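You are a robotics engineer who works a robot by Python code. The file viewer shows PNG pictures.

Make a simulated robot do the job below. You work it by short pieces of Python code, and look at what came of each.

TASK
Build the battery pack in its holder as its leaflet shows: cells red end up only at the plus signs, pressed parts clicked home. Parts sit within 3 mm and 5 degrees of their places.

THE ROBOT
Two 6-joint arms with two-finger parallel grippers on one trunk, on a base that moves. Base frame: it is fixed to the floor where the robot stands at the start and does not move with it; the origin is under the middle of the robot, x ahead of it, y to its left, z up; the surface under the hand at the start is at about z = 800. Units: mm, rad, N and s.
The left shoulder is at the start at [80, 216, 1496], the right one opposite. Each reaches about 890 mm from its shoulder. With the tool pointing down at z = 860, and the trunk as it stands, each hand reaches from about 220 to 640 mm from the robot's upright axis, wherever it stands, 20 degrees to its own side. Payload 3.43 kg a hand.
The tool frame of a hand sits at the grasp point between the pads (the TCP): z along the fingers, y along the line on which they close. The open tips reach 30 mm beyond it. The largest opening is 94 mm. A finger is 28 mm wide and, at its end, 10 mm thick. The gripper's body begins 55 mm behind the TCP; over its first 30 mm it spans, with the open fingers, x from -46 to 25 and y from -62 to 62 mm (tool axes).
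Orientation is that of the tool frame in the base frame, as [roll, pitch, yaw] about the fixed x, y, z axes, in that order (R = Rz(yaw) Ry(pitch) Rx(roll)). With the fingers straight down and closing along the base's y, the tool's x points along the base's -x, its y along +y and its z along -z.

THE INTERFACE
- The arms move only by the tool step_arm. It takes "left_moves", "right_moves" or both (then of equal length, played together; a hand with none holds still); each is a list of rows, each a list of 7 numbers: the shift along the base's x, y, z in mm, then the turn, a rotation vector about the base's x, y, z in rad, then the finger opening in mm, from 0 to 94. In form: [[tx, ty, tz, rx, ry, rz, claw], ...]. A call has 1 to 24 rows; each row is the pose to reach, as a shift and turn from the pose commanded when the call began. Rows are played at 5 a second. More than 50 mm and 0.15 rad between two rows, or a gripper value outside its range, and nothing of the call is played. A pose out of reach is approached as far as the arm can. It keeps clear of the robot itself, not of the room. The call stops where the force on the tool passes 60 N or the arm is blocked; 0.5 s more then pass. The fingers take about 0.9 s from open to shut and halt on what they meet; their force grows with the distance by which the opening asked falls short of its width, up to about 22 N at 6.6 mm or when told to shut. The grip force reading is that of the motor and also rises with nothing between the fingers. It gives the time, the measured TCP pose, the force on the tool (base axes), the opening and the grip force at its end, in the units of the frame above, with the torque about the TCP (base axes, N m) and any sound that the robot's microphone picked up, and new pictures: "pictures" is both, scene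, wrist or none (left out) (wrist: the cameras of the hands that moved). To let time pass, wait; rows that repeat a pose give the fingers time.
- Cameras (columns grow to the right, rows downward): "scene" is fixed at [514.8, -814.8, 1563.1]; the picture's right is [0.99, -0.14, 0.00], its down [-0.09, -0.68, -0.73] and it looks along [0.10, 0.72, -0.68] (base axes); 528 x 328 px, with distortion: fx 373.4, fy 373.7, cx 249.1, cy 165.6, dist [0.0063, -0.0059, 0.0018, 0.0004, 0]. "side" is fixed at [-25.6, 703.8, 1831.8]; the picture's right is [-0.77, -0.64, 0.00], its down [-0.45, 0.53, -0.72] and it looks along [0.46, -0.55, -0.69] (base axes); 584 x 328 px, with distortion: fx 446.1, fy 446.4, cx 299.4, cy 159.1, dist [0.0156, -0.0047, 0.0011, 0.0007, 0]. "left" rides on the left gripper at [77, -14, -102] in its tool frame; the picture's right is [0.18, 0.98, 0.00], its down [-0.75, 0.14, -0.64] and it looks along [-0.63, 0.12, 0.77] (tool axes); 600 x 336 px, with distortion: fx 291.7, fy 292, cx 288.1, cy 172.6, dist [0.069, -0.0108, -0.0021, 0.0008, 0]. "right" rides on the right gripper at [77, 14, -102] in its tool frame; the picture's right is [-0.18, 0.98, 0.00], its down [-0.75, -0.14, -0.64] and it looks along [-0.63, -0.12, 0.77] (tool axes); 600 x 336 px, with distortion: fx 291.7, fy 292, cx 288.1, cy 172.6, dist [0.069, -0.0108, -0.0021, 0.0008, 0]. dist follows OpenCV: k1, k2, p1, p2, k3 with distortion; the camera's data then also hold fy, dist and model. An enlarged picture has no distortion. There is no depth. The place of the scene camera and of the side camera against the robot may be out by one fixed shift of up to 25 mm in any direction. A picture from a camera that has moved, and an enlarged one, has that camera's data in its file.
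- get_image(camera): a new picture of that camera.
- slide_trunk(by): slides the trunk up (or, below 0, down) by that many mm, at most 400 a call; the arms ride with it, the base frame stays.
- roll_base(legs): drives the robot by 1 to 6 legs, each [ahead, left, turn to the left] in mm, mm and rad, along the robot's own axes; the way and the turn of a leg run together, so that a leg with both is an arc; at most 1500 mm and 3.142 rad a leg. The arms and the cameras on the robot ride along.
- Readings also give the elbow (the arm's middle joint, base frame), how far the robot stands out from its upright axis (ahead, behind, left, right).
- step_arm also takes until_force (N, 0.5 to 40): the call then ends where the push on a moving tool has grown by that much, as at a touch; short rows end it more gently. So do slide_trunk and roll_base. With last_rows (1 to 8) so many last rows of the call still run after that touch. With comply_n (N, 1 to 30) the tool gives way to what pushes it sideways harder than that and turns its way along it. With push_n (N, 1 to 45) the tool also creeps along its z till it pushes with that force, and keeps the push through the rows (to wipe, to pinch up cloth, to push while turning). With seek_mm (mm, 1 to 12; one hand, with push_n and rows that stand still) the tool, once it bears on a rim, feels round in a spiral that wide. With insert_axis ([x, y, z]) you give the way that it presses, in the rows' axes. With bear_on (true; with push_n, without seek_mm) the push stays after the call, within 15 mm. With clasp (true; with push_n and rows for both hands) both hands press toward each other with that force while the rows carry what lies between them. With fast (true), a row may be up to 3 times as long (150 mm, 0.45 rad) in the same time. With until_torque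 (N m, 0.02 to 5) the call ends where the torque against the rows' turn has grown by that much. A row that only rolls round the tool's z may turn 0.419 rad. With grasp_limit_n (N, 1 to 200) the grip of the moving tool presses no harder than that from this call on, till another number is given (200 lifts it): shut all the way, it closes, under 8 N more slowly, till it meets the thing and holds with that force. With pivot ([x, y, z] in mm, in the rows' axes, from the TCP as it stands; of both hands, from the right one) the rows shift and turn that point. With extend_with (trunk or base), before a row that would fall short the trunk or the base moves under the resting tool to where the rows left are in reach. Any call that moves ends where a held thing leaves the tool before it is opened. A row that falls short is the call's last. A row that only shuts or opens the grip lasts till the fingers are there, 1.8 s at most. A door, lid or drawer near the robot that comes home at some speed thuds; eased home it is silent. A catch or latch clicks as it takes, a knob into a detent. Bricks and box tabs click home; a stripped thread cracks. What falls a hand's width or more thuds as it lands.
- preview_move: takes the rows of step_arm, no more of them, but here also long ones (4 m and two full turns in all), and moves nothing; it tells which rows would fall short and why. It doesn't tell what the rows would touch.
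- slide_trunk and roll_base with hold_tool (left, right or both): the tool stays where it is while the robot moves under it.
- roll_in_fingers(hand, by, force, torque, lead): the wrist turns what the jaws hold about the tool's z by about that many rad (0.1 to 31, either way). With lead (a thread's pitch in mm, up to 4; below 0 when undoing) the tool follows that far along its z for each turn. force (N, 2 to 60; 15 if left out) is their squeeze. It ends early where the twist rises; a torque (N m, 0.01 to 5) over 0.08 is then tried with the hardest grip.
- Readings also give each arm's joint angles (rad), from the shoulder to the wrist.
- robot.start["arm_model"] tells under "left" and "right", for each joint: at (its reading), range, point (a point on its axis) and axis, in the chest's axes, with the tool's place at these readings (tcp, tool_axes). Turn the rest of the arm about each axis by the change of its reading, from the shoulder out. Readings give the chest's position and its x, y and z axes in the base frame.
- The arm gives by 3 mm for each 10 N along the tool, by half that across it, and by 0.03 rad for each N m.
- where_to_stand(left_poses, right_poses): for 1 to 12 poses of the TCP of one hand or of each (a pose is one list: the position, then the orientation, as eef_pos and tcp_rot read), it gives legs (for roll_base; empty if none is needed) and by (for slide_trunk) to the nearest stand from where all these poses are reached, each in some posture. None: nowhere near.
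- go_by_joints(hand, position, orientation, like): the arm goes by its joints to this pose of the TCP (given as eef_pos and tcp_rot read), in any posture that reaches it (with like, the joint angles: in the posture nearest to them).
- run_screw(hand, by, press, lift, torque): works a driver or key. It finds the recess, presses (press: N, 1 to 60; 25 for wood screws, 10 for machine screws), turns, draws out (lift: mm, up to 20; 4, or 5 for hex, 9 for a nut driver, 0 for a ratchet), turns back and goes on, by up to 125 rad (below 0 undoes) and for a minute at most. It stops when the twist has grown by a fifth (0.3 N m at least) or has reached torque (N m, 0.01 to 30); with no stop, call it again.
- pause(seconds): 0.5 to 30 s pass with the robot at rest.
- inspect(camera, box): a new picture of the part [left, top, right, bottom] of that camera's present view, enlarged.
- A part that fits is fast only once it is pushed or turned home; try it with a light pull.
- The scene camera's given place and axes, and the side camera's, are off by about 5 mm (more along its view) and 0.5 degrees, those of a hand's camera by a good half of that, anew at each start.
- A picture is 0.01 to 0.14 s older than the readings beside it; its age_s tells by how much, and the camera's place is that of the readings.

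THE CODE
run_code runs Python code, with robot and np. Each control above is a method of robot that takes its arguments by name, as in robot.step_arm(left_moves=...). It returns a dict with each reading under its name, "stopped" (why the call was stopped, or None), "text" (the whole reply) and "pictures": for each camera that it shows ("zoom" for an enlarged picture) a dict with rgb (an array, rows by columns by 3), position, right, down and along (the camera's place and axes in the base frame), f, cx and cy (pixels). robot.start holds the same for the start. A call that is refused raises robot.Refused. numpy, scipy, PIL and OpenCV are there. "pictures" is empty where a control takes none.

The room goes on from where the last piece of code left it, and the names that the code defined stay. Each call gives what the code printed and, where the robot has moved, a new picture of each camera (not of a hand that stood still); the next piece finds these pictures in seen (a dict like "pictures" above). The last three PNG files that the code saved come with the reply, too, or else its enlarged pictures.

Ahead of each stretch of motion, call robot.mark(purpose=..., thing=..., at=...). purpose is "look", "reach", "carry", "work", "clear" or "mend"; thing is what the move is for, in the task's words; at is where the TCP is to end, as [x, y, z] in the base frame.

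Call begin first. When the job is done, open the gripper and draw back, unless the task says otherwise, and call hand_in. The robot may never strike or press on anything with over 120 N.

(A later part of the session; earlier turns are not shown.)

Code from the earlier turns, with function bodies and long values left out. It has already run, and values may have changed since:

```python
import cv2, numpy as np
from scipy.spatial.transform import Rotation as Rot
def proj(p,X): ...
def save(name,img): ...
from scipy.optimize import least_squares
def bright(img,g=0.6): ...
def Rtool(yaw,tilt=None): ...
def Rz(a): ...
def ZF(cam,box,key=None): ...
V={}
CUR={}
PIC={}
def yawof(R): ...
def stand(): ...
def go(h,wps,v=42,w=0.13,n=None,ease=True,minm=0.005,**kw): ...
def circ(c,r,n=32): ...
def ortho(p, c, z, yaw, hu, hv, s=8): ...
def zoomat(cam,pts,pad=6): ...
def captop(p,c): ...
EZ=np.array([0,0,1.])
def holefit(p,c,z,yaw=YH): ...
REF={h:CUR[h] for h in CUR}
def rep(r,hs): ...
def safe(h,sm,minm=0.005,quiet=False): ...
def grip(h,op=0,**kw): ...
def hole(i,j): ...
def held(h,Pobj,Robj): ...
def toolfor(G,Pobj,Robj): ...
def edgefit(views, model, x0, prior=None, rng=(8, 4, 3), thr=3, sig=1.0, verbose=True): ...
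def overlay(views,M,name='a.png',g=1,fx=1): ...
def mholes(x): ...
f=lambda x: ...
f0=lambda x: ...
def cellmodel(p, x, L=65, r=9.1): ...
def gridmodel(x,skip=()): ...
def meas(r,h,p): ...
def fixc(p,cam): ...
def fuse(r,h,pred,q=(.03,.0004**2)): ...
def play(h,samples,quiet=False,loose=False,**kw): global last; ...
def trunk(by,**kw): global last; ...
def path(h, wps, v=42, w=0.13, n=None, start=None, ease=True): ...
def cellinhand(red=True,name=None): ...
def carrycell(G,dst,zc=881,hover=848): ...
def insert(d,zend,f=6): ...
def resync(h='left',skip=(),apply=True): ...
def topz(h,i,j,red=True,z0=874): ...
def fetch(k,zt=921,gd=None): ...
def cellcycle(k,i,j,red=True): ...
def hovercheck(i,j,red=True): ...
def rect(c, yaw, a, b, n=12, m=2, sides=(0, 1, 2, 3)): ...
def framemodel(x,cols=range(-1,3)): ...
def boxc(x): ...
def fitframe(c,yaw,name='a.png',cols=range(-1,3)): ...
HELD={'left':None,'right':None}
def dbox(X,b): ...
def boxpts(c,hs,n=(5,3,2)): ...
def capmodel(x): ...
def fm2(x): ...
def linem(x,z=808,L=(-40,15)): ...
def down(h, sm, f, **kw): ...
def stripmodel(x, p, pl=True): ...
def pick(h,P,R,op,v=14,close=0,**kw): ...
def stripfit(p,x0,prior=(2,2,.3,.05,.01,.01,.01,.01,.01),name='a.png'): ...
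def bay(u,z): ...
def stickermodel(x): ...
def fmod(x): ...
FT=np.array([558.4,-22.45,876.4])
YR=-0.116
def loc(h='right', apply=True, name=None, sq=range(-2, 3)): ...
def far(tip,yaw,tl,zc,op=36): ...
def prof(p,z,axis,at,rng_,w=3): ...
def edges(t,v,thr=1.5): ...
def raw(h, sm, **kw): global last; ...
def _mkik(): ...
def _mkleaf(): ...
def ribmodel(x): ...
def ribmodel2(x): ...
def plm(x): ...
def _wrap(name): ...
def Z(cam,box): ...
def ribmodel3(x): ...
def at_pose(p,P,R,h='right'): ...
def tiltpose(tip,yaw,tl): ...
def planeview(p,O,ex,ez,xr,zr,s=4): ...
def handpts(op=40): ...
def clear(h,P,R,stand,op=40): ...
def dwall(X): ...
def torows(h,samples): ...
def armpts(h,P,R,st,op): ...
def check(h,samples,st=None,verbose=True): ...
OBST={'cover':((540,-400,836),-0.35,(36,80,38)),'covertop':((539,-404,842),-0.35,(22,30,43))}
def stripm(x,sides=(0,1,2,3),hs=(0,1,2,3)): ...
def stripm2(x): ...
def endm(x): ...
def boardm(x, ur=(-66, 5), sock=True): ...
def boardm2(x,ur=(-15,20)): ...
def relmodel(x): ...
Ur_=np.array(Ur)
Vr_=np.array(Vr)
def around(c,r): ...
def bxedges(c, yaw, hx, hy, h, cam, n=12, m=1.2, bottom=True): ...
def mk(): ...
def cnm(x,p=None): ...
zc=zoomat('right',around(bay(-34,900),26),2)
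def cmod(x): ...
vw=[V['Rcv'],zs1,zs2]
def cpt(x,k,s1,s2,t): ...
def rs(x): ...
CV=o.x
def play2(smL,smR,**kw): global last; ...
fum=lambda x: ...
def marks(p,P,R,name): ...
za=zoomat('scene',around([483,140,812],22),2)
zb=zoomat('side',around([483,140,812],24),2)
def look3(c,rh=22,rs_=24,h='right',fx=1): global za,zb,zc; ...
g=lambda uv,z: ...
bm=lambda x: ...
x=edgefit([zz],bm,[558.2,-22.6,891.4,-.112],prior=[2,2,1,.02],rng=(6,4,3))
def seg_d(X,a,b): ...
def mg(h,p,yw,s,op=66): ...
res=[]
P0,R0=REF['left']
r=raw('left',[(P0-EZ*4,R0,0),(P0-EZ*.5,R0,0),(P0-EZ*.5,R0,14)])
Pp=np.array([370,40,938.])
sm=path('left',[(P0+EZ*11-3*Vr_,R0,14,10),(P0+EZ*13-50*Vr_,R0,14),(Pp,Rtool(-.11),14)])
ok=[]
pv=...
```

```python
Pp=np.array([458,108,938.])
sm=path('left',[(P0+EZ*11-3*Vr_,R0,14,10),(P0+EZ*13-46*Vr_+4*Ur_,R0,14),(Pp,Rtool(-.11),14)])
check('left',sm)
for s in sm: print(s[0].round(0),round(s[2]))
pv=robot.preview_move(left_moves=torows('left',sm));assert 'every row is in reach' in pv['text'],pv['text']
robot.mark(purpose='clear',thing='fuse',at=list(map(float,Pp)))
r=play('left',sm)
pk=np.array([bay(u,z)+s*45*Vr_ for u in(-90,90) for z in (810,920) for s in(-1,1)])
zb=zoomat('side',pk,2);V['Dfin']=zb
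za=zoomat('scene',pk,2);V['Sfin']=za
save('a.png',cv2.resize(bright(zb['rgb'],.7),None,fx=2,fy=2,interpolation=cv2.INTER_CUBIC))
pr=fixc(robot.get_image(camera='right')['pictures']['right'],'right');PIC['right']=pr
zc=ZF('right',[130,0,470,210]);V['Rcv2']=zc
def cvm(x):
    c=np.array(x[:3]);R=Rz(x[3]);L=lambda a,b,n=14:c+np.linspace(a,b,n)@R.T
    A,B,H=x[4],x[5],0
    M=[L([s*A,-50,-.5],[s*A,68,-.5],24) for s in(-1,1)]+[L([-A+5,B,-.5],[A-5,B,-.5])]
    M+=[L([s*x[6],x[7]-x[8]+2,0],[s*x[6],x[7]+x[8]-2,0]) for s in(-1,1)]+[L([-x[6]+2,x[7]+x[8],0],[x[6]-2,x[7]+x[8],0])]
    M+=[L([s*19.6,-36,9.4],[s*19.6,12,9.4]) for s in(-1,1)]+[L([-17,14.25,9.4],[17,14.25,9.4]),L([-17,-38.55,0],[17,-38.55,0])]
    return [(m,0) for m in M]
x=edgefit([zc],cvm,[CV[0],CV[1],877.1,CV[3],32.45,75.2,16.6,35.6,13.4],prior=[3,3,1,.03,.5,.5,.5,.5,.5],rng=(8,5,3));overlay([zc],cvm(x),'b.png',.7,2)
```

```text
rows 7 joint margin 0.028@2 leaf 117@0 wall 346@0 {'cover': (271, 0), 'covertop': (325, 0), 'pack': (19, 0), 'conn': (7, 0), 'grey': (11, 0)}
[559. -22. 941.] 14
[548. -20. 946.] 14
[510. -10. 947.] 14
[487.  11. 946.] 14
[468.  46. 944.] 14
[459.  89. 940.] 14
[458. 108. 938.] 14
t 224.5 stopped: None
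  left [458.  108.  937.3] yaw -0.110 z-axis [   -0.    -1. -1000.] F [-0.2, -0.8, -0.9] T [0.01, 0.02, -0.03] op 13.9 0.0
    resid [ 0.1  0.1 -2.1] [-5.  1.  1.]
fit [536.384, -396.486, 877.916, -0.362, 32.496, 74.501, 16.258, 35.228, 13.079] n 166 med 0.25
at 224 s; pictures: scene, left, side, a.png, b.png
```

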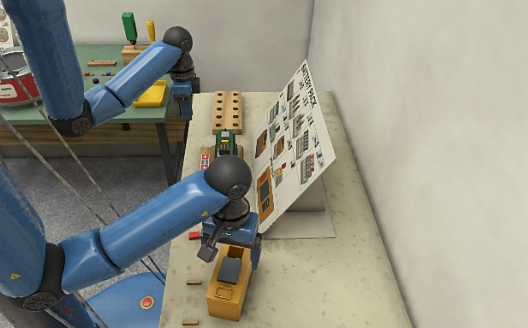

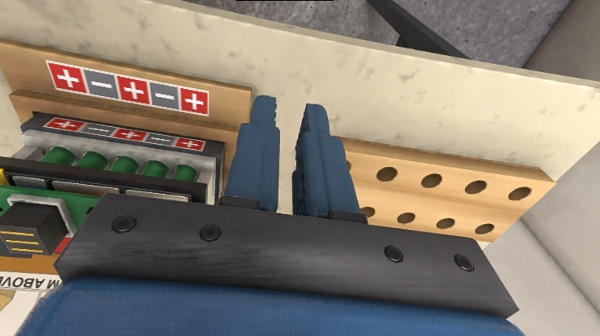

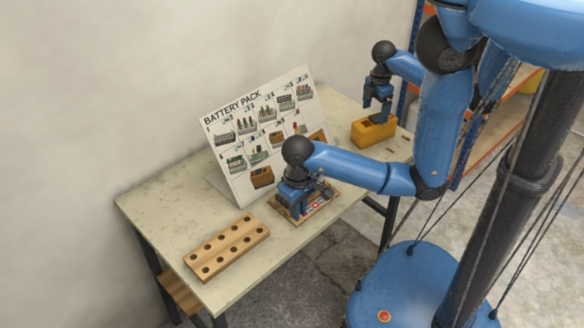

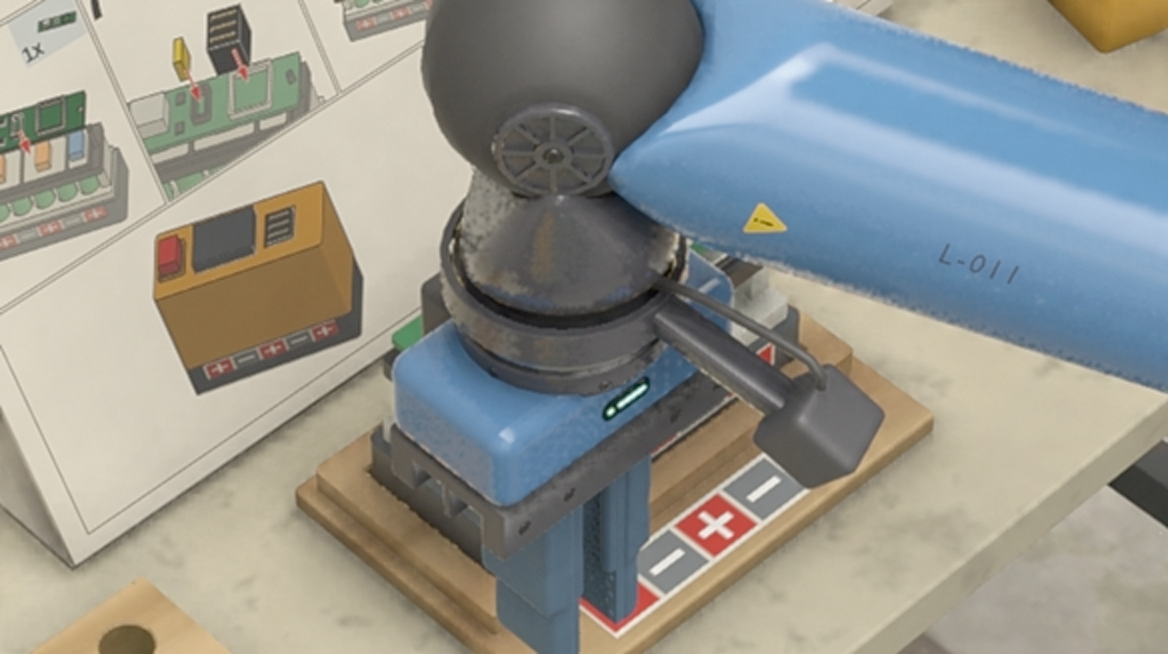

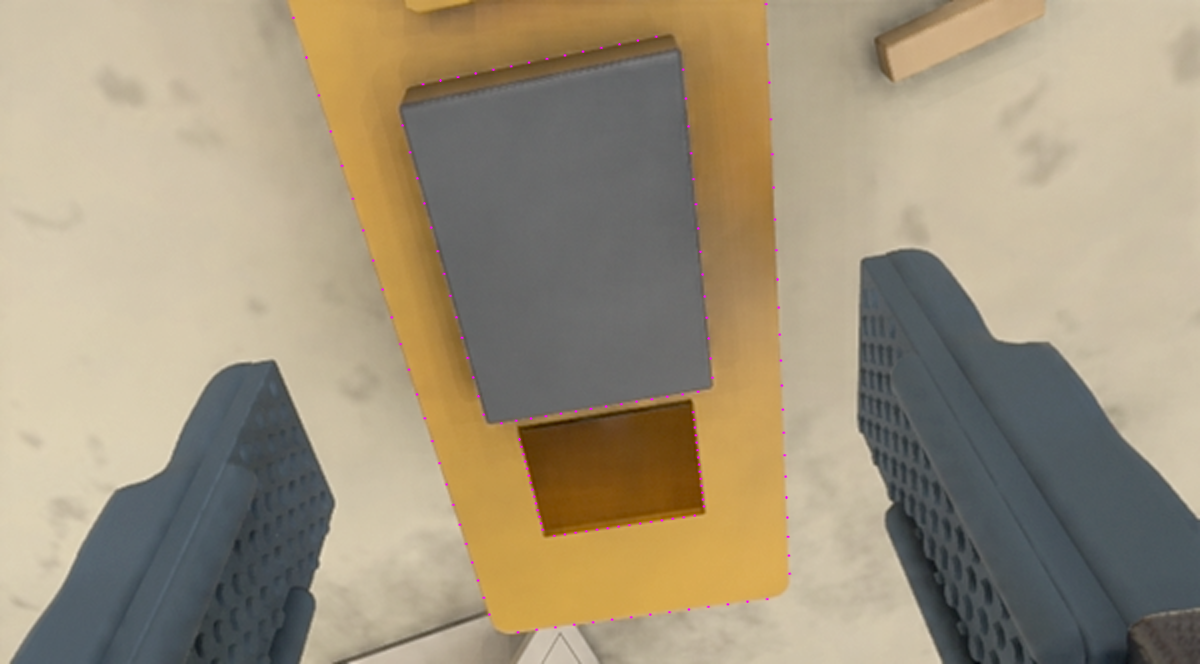

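```python
CV2=x.copy()
za=zoomat('scene',around(bay(0,895),45),2)
save('a.png',cv2.resize(bright(za['rgb'],.7),None,fx=2,fy=2,interpolation=cv2.INTER_CUBIC))
zl=ZF('left',[0,60,270,270]);V['Lfin']=zl
save('b.png',cv2.resize(bright(zl['rgb'],.7),None,fx=2,fy=2,interpolation=cv2.INTER_CUBIC))
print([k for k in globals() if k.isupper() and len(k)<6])
```

```text
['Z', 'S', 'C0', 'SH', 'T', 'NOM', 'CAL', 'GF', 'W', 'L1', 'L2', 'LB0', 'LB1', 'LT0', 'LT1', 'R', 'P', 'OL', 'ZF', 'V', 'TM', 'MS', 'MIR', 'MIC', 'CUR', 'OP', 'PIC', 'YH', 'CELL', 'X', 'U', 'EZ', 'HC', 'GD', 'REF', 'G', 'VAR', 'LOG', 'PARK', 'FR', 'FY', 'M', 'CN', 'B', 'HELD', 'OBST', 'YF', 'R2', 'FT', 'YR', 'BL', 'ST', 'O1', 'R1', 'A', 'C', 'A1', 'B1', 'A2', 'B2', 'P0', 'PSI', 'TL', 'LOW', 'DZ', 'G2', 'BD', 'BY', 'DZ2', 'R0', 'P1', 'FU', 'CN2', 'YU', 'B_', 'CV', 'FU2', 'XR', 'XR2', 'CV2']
at 224 s; pictures: a.png, b.png
```

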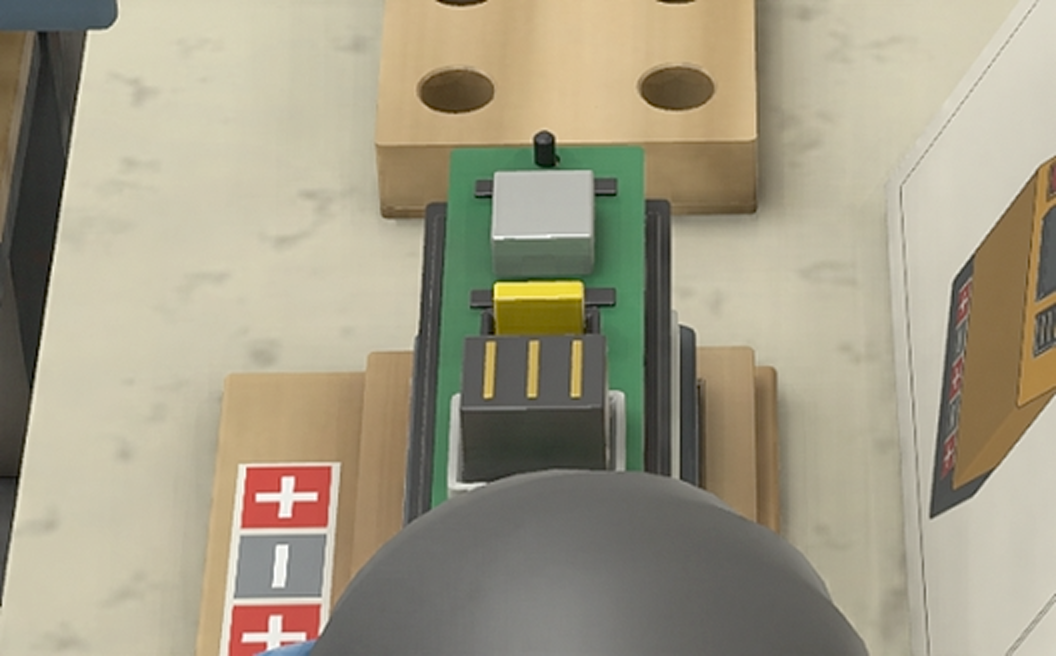

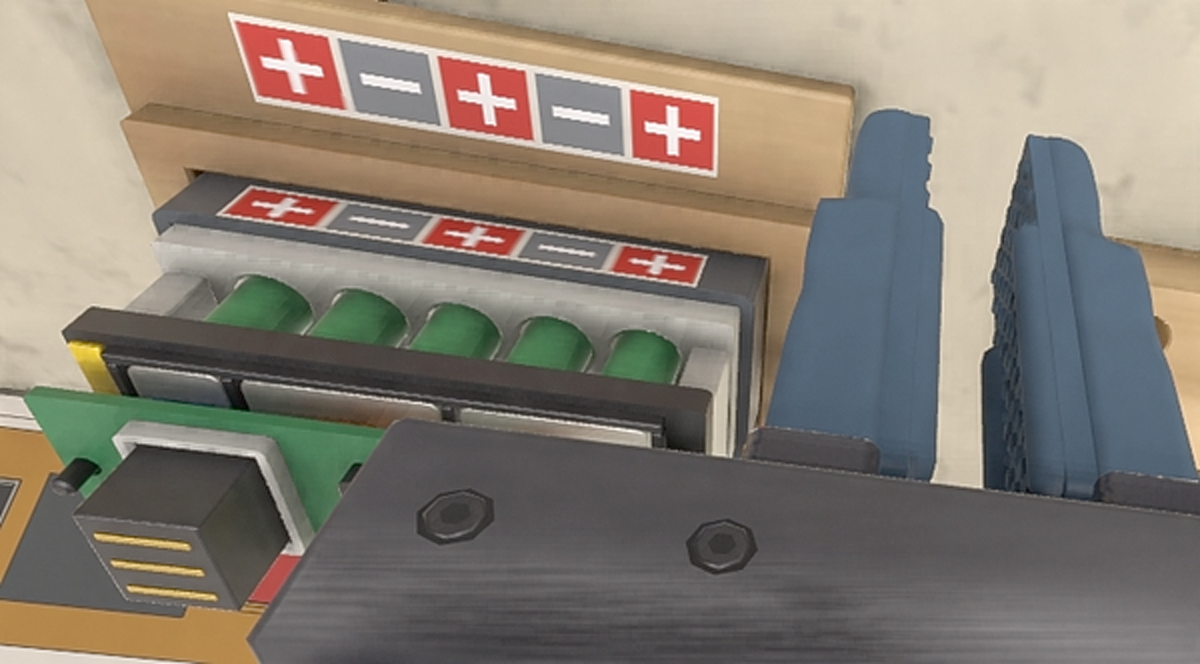

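```python
for k in('cover','covertop'): OBST.pop(k,None)
ycv=Rz(CV2[3])[:,1]
Pg=np.r_[(CV2[:3]-1.5*ycv)[:2],896.4];Rg=Rtool(CV2[3]+np.pi/2)
robot.mark(purpose='reach',thing='cover',at=list(map(float,Pg)))
r=pick('right',Pg,Rg,78)
zc=ZF('right',[110,0,490,230]);V['Rcv3']=zc
def cvm2(x):
    c=np.array(x[:3]);R=Rz(x[3])@Rot.from_rotvec([x[4],x[5],0]).as_matrix();L=lambda a,b,n=14:c+np.linspace(a,b,n)@R.T
    A,B,a,yc,b=CV2[4:9]
    M=[L([s*A,-45,-.5],[s*A,-22,-.5],12) for s in(-1,1)]+[L([-A+9,B,-.5],[A-9,B,-.5])]
    M+=[L([s*a,yc-b+2,0],[s*a,yc+b-2,0]) for s in(-1,1)]+[L([-a+2,yc+b,0],[a-2,yc+b,0])]
    M+=[L([s*19.6,-36,9.4],[s*19.6,12,9.4]) for s in(-1,1)]+[L([-17,14.25,9.4],[17,14.25,9.4]),L([-17,-38.55,9.4],[17,-38.55,9.4])]
    return [(m,0) for m in M]
x=edgefit([zc],cvm2,np.r_[CV2[:4],0,0],prior=[3,3,1,.03,.005,.005],rng=(8,5,3));overlay([zc],cvm2(x),'b.png',.7,2)
```

```text
rows 5 joint margin 0.103@0 leaf 130@4 wall 308@0 {'pack': (261, 3), 'conn': (281, 3), 'grey': (355, 3)}
t 226.6 stopped: None
  right [ 536.  -397.8  896.7] yaw 1.208 z-axis [   -1.     0. -1000.] F [-0.4, 0.4, -0.5] T [-0.07, -0.01, 0.0] op 65.7 21.9
    resid [0.5 0.3 1.2] [ 2.  4. -4.]
fit [536.561, -396.054, 877.465, -0.364, -0.004, -0.002] n 128 med 0.25
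at 227 s; pictures: scene, right, side, b.png
```

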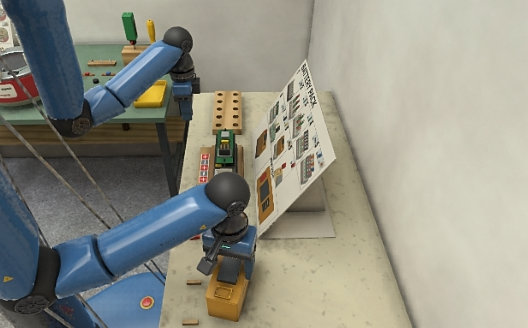

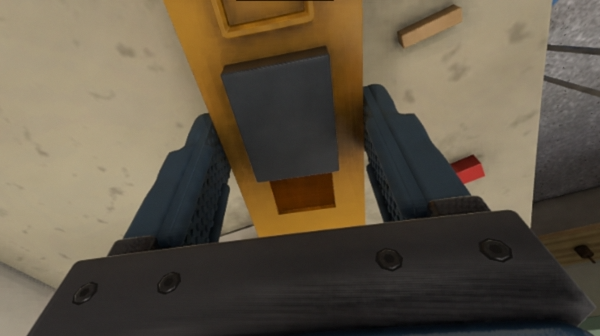

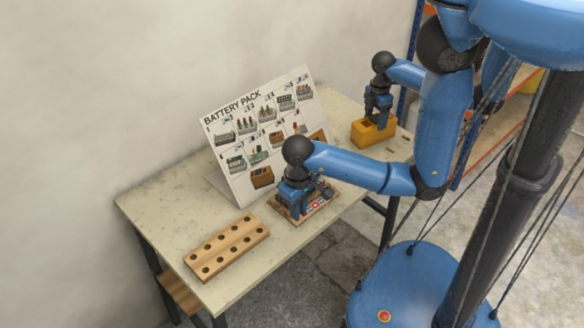

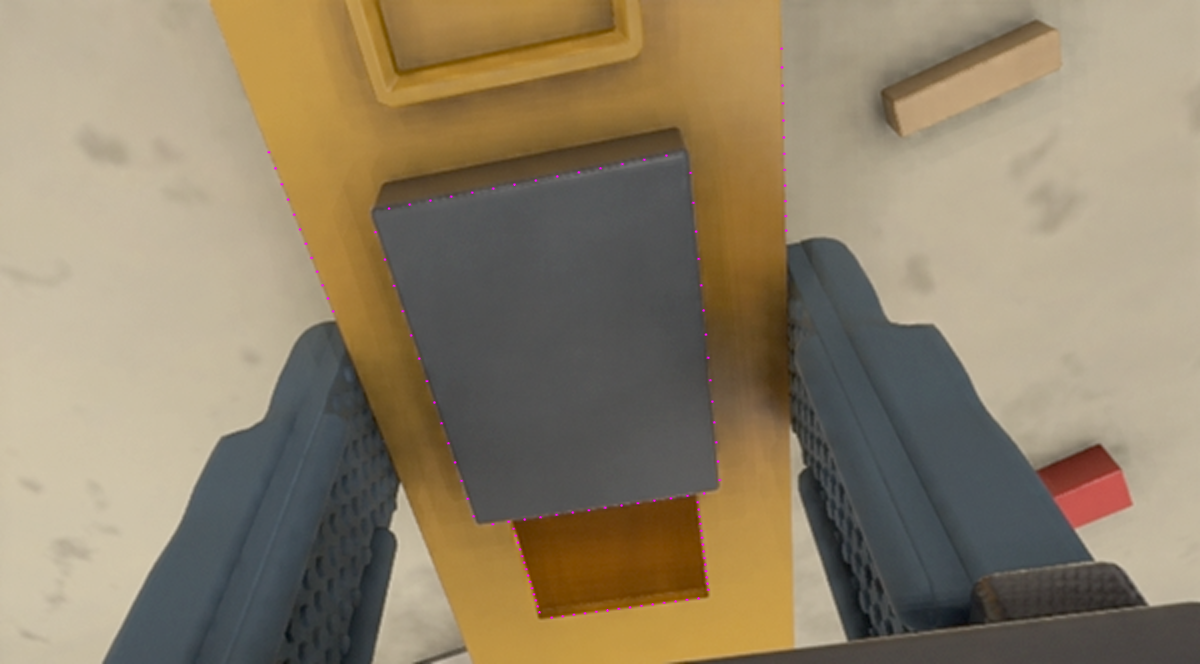

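```python
CV3=x.copy()
Gv=held('right',CV3[:3],Rz(CV3[3]));print(Gv)
# points of the cover in tool axes
cp_=np.array([[a_,b_,z_] for a_ in(-33,0,33) for b_ in np.linspace(-75,75,7) for z_ in(-80,-40,0)])
HELD['right']=cp_@Gv[1].T+Gv[0]
Rcv_=Rz(YR+np.pi)
Ph,Rh=toolfor(Gv,bay(0,923+80),Rcv_);print(Ph,yawof(Rh))
P0,R0=REF['right'];st=stand();st2=(st[0],st[1],st[2],st[3]+65)
def mkc(P0,R0):
    return path('right',[((537,-360,985),Rtool(0.65),0),((540,-290,1003),Rtool(-0.2),0),((545,-200,1018),Rtool(-1.0),0),((553,-90,Ph[2]+1),Rtool(-1.58),0),(Ph,Rh,0,36)],start=(P0,R0),w=.14)
sm=mkc(P0+65*EZ,R0);check('right',sm,st2)
for s in sm: print(s[0].round(0),round(yawof(s[1]),2))
_,XL,rL=armpts('left',REF['left'][0]+65*EZ,REF['left'][1],st2,14)
print([round((np.linalg.norm(a_[1][:,None]-XL[None],axis=2)-a_[2][:,None]-rL[None]).min()) for a_ in (armpts('right',s[0],s[1],st2,66) for s in sm)])
```

```text
(array([-1.83,  0.08, 19.25]), array([[ 0., -1., -0.],
       [-1., -0.,  0.],
       [-0.,  0., -1.]]))
[ 558.52  -20.62 1022.25] -1.6856180895983055
rows 23 joint margin 0.054@13 leaf 47@10 wall 292@5 {'pack': (30, 17), 'conn': (8, 22), 'grey': (20, 22)}
[ 536. -392.  966.] 1.12
[ 536. -383.  973.] 0.98
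[ 537. -374.  978.] 0.84
[ 537. -364.  983.] 0.7
[ 537. -354.  987.] 0.56
[ 538. -343.  991.] 0.43
[ 538. -332.  994.] 0.29
[ 539. -321.  996.] 0.15
[ 539. -309.  999.] 0.01
[ 540. -297. 1002.] -0.13
[ 540. -284. 1004.] -0.27
[ 541. -270. 1007.] -0.4
[ 542. -256. 1010.] -0.54
[ 543. -241. 1013.] -0.68
[ 544. -224. 1015.] -0.82
[ 545. -206. 1017.] -0.96
[ 546. -185. 1019.] -1.1
[ 548. -161. 1021.] -1.23
[ 550. -134. 1022.] -1.37
[ 552. -105. 1023.] -1.51
[ 554.  -74. 1023.] -1.61
[ 557.  -38. 1023.] -1.66
[ 559.  -21. 1022.] -1.69
[305, 303, 300, 297, 293, 289, 285, 271, 255, 239, 223, 209, 196, 185, 173, 163, 145, 124, 106, 93, 82, 67, 60]
at 227 s; pictures: none, as the robot has not moved
```

```python
robot.mark(purpose='carry',thing='cover',at=[float(Ph[0]),float(Ph[1]),932.0])
r=trunk(65)
zc=ZF('right',[110,0,490,230])
c0=CUR['right'][0]+CUR['right'][1]@Gv[0]
x=edgefit([zc],cvm2,np.r_[c0,CV3[3],CV3[4:6]],prior=[3,3,1,.03,.01,.01],rng=(6,4,3));print(held('right',x[:3],Rz(x[3]))[0])
```

```text
left (array([ 0.82, -0.04, -2.28]), array([-0.,  0.,  0.]))
right (array([ 0.15, -0.6 ,  0.46]), array([ 0.,  0., -0.]))
t 228.0 stopped: None
  left [ 458.4  108.  1001.3] yaw -0.109 z-axis [   -1.    -1. -1000.] F [-0.9, 0.8, -0.2] T [0.0, 0.01, 0.02] op 13.9 0.1
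  right [ 536.1 -398.1  961.9] yaw 1.207 z-axis [   -2.     1. -1000.] F [-0.1, 0.4, -2.5] T [-0.03, 0.0, -0.01] op 65.7 22.1
chest [155.9, -271.2, 1489.9]
fit [536.638, -396.358, 942.572, -0.366, -0.002, -0.005] n 128 med 0.24
[-1.79  0.02 19.35]
at 228 s; pictures: scene, right, left, side, 742_zoom.png
```

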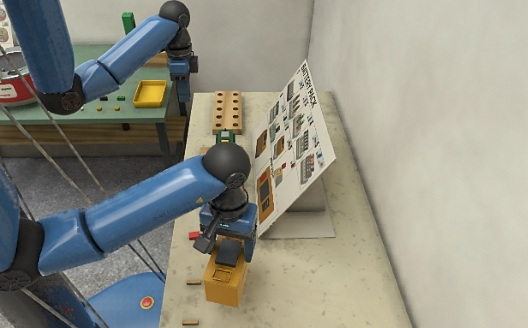

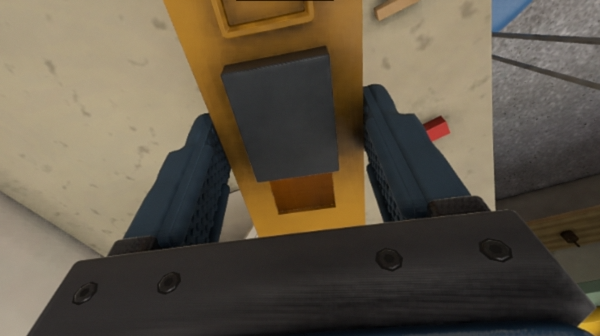

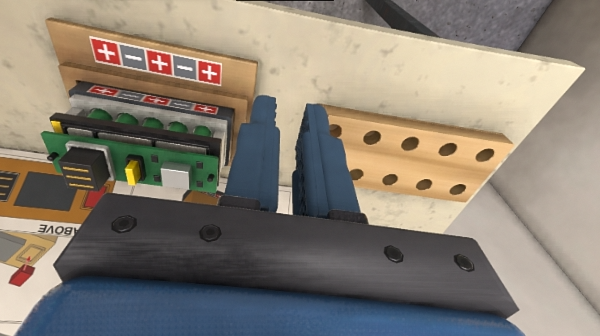

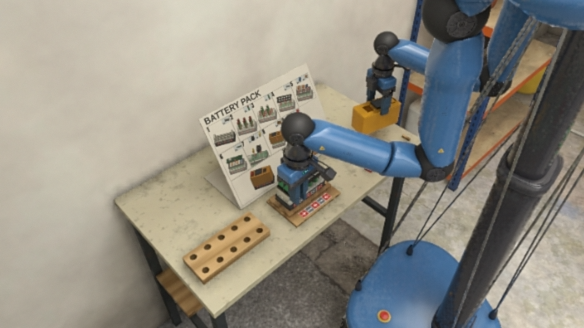

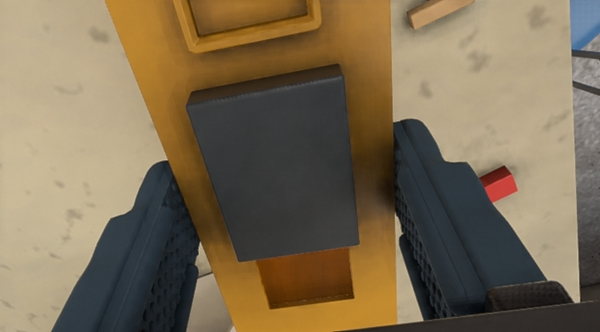

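```python
zl0=ZF('left',[10,60,260,215]);V['Lpack']=zl0
save('a.png',cv2.resize(bright(zl0['rgb'],.7),None,fx=2,fy=2,interpolation=cv2.INTER_CUBIC))
P0,R0=REF['right']
sm=mkc(P0,R0);m=check('right',sm);assert m[0]>.02 and m[1]>6
pv=robot.preview_move(right_moves=torows('right',sm));assert 'every row is in reach' in pv['text'],pv['text']
r=play('right',sm)
zl1=ZF('left',[10,60,260,215])
za=zoomat('scene',np.array([bay(u,z)+s*50*Vr_ for u in(-80,0) for z in (815,1000) for s in(-1,1)]),2)
save('b.png',cv2.resize(bright(zl1['rgb'],.7),None,fx=2,fy=2,interpolation=cv2.INTER_CUBIC))
save('c.png',cv2.resize(bright(za['rgb'],.7),None,fx=2,fy=2,interpolation=cv2.INTER_CUBIC))
```

```text
rows 23 joint margin 0.060@13 leaf 47@10 wall 292@5 {'pack': (30, 17), 'conn': (8, 22), 'grey': (20, 22)}
t 233.0 stopped: None
  right [ 558.5  -20.8 1022.3] yaw -1.685 z-axis [    0.     0. -1000.] F [0.4, -0.2, -1.9] T [-0.01, 0.01, -0.03] op 65.7 22.0
    resid [-0.2 -0.5  0.1] [2. 2. 1.]
at 233 s; pictures: scene, right, side, a.png, b.png, c.png
```

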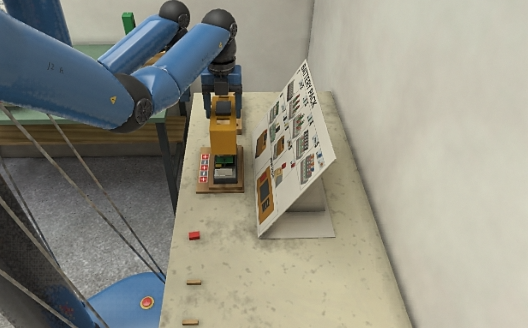

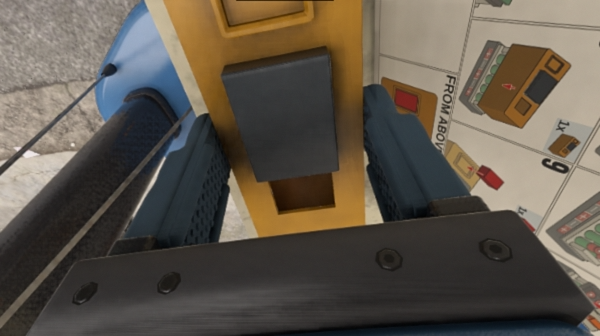

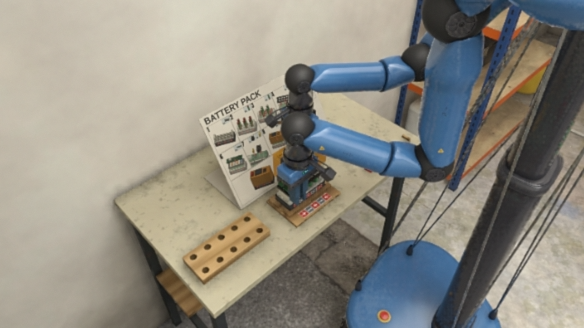

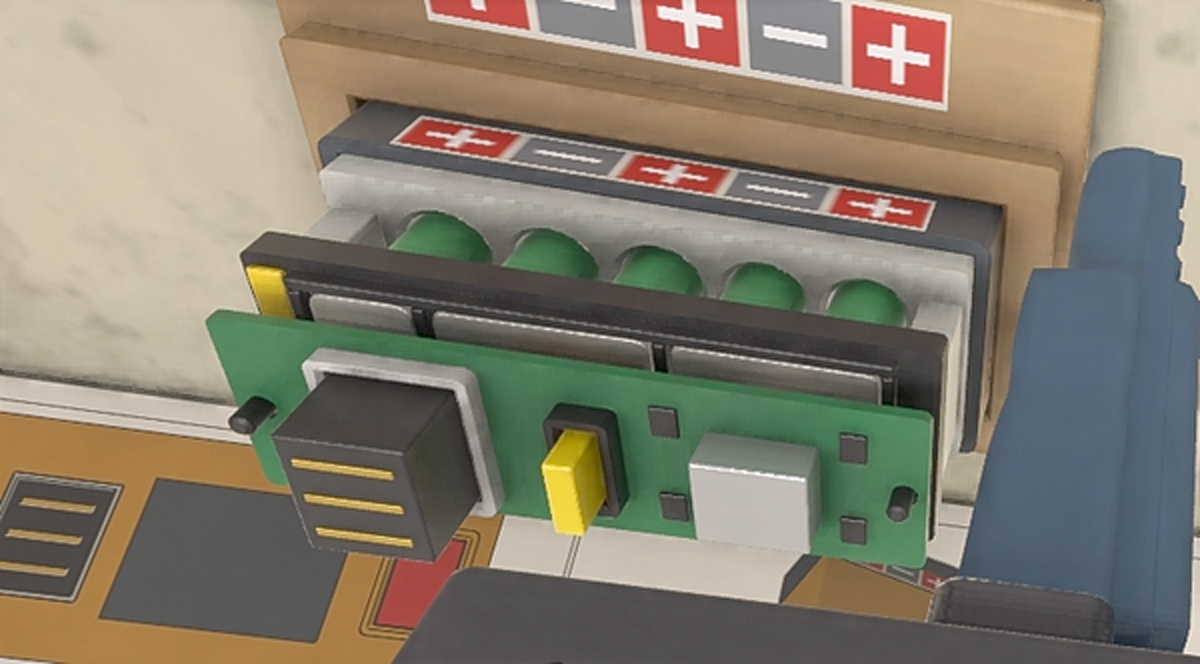

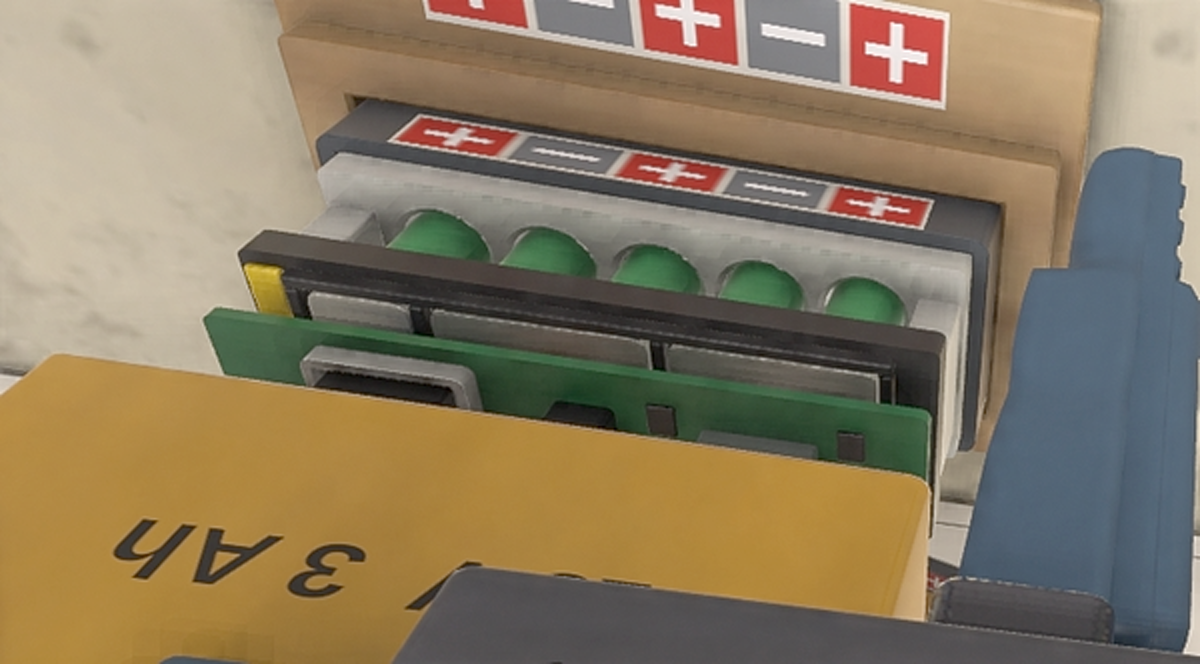

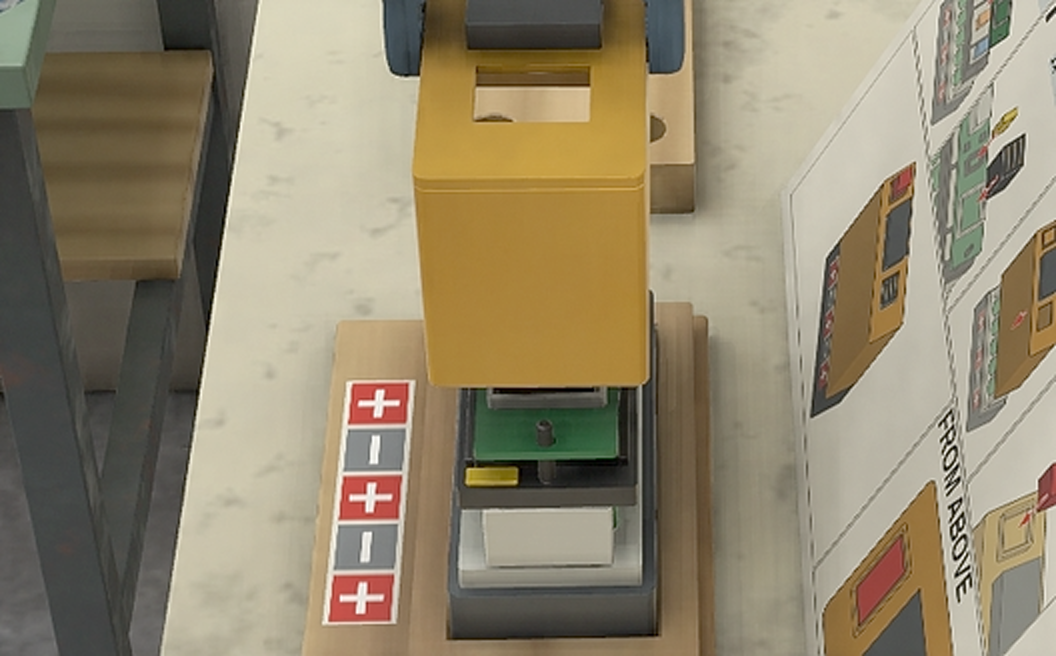

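```python
def shift(p,s): return np.array(s)@np.array([p['right'],p['down'],p['along']])
def cpm(x,hidden=False):
    # 0-2 frame top centre, 3 yaw, 4-6 cover foot rel. to it, 7 dyaw, 8 pitch(v), 9 roll(u), 10-12 scene shift, 13 base top dz, 14 base half v, 15 base half u
    out=[];Rf=Rz(x[3]);Rc=Rf@Rz(x[7])@Rot.from_rotvec([x[8],x[9],0]).as_matrix();A,B,H=32.5,75.,80
    for vi,p in enumerate(vw):
        c=np.array(x[:3])+(0 if vi==0 else shift(p,x[10:13]));cc=c+Rf@np.array(x[4:7]);zb_,a,b=x[13:16]
        L=lambda a_,b_,n=14:c+np.linspace(a_,b_,n)@Rf.T;C=lambda a_,b_,n=14:cc+np.linspace(a_,b_,n)@Rc.T
        if vi==0:
            M=[L([-27.8,-66,-8],[-27.8,66,-8],24),L([-22,-66,12.2],[-22,66,12.2],24),L([-24,-70.9,0],[-14,-70.9,0],8),L([-22,70.9,0],[-12,70.9,0],8),L([-a+5,b,zb_],[a-8,b,zb_]),L([-a,-b+1.2,zb_-16],[-a,-b+1.2,zb_-4],8),
               C([-A,-68,0],[-A,68,0],30),C([-A+1.2,-B+1.2,3],[-A+1.2,-B+1.2,14]),C([-A+5,B,0],[-A+22,B,0])]
            if hidden: M=M[:1]+M[2:3]+M[4:]
        else:
            M=[L([-24,-70.9,-8],[24,-70.9,-8]),L([-27.8,-70,-7],[-27.8,-70,-1],6),L([27.8,-70,-7],[27.8,-70,-1],6),L([-18,-71,12.2],[18,-71,12.2]),L([-a+6,-b,zb_],[a-6,-b,zb_]),L([a,-b+6,zb_],[a,-b+60,zb_]),L([-a,-b+6,zb_],[-a,-b+60,zb_]),
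               C([-A+5,-B,0],[A-5,-B,0]),C([-A,-B+4,4],[-A,-B+4,76],20),C([A,-B+4,4],[A,-B+4,76],20),C([-A+5,-B,H],[A-5,-B,H]),C([-14,-35.7-13.1,H],[14,-35.7-13.1,H])]
            if hidden: M=M[:3]+M[4:]
        out+=[(m,0,[vi]) for m in M]
    return out
vw=[zl1,za]
obs=[(0,'p',(-31.3,-73.8,-1),(318,142)),(0,'p',(-31.3,73.8,-1),(990,248)),(0,'p',(31.3,73.8,-1),(975,448)),(0,'f',(-27.2,-70.3,0),(239,251)),(0,'f',(-27.2,70.3,0),(940,354)),(0,'f',(-21.4,-70.4,15),(204,320)),
(0,'c',(-31.3,-73.8,0),(52,354)),(0,'c',(-31.3,73.8,0),(924,481)),
(1,'p',(-31.3,-73.8,-1),(451,598)),(1,'p',(31.3,-73.8,-1),(654,595)),(1,'f',(-27.5,-70.6,0),(456,487)),(1,'f',(27.5,-70.6,0),(636,485)),(1,'c',(-31.5,-74,0),(430,385)),(1,'c',(31.5,-74,0),(647,383)),(1,'c',(-31.5,-74,80),(415,177)),(1,'c',(31.5,-74,80),(645,175))]
x0=np.r_[FT,YR,0,0,46.6,0,0,0,0,0,20,-42,32.5,75]
def rs(x):
    o=[];Rf=Rz(x[3]);Rc=Rf@Rz(x[7])@Rot.from_rotvec([x[8],x[9],0]).as_matrix()
    for vi,k,q,uv in obs:
        p=vw[vi];c=np.array(x[:3])+(0 if vi==0 else shift(p,x[10:13]))
        X=c+Rf@q if k=='f' else c+Rf@(np.array(q)*[1,1,-x[13]]) if k=='p' else c+Rf@x[4:7]+Rc@np.array(q)
        o+=list(proj(p,X[None])[0]-(np.array(uv)/2-.25))
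    return np.r_[o,(x-x0)/[3,3,2,.02,3,3,3,.01,.005,.005,40,40,30,5,.1,.1]]
o=least_squares(rs,x0);x1=o.x;print(x1.round(3).tolist(),np.abs(o.fun).max())
x=edgefit(vw,cpm,x1,prior=[1,1,1,.01,2,2,2,.01,.005,.005,3,3,5,1,.5,.5],rng=(3,2,2))
M=cpm(x)
for vi,n in ((0,'a.png'),(1,'b.png')): overlay([vw[vi]],[(m[0],0) for m in M if vi in m[2]],n,.7,2)
```

```text
[556.881, -20.931, 879.499, -0.105, -0.085, 0.513, 44.753, -0.005, 0.006, 0.008, 3.342, 5.378, -30.144, -41.064, 32.5, 75.0] 3.721459499164496
fit [556.541, -20.687, 879.813, -0.11, -1.061, 1.022, 45.843, 0.005, 0.017, 0.008, 3.474, 5.18, -14.863, -39.597, 34.041, 73.827] n 301 med 0.28
at 233 s; pictures: a.png, b.png
```

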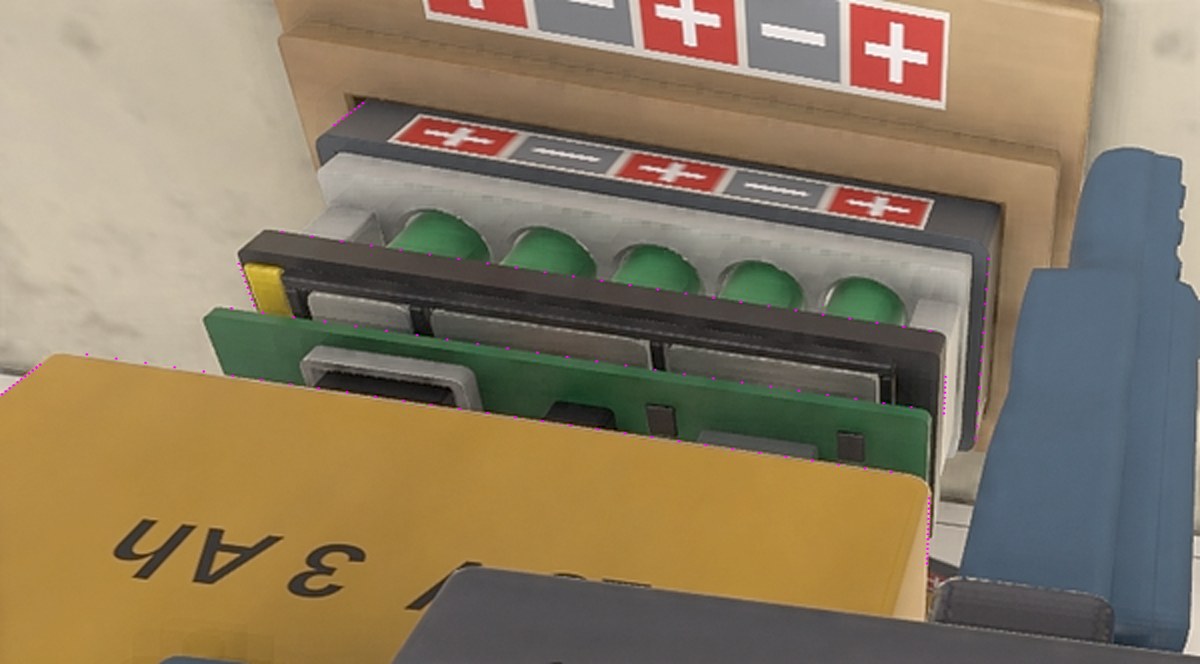

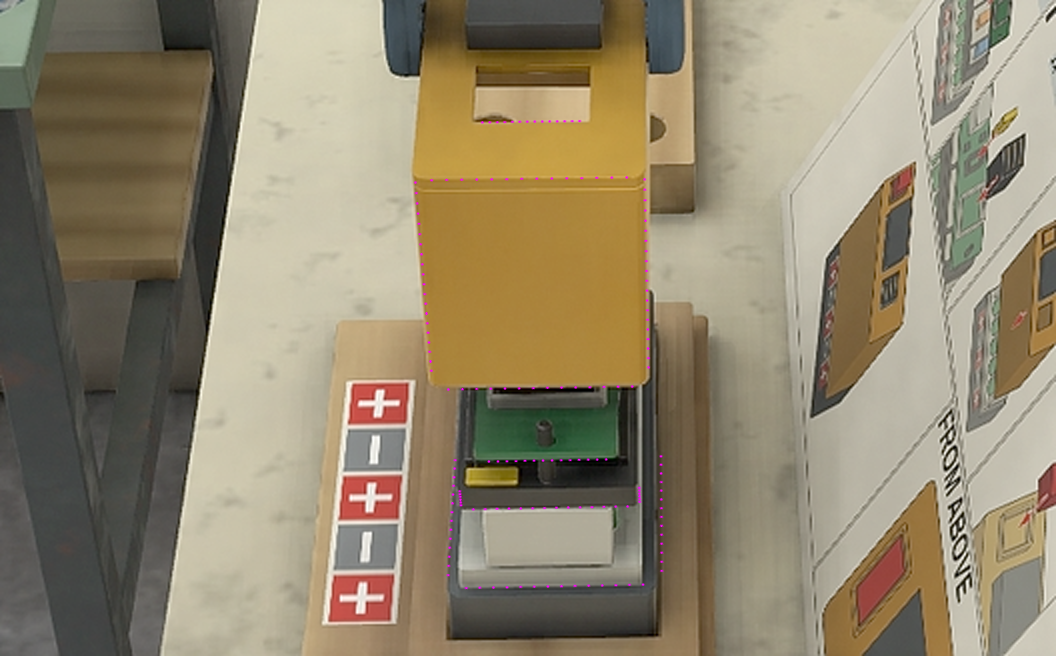

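```python
P0,R0=REF['right']
P1=P0-0.6*Ur_+0.2*Vr_
sm=[(P1-EZ*d,R0,0) for d in (5,13,21,26,28)]
r=play('right',sm)
zl1=ZF('left',[10,60,260,215])
za=zoomat('scene',np.array([bay(u,z)+s*45*Vr_ for u in(-80,-70) for z in (820,925) for s in(-1,1)]),2)
save('b.png',cv2.resize(bright(zl1['rgb'],.7),None,fx=2,fy=2,interpolation=cv2.INTER_CUBIC))
save('c.png',cv2.resize(bright(za['rgb'],.7),None,fx=2,fy=2,interpolation=cv2.INTER_CUBIC))
```

```text
t 234.4 stopped: None
  right [558.8 -21.1 994.4] yaw -1.685 z-axis [    0.     1. -1000.] F [-0.7, 0.0, -2.4] T [0.01, 0.0, -0.03] op 65.7 22.1
    resid [0.8 1.  0.3] [1. 1. 2.]
at 234 s; pictures: scene, right, side, b.png, c.png
```

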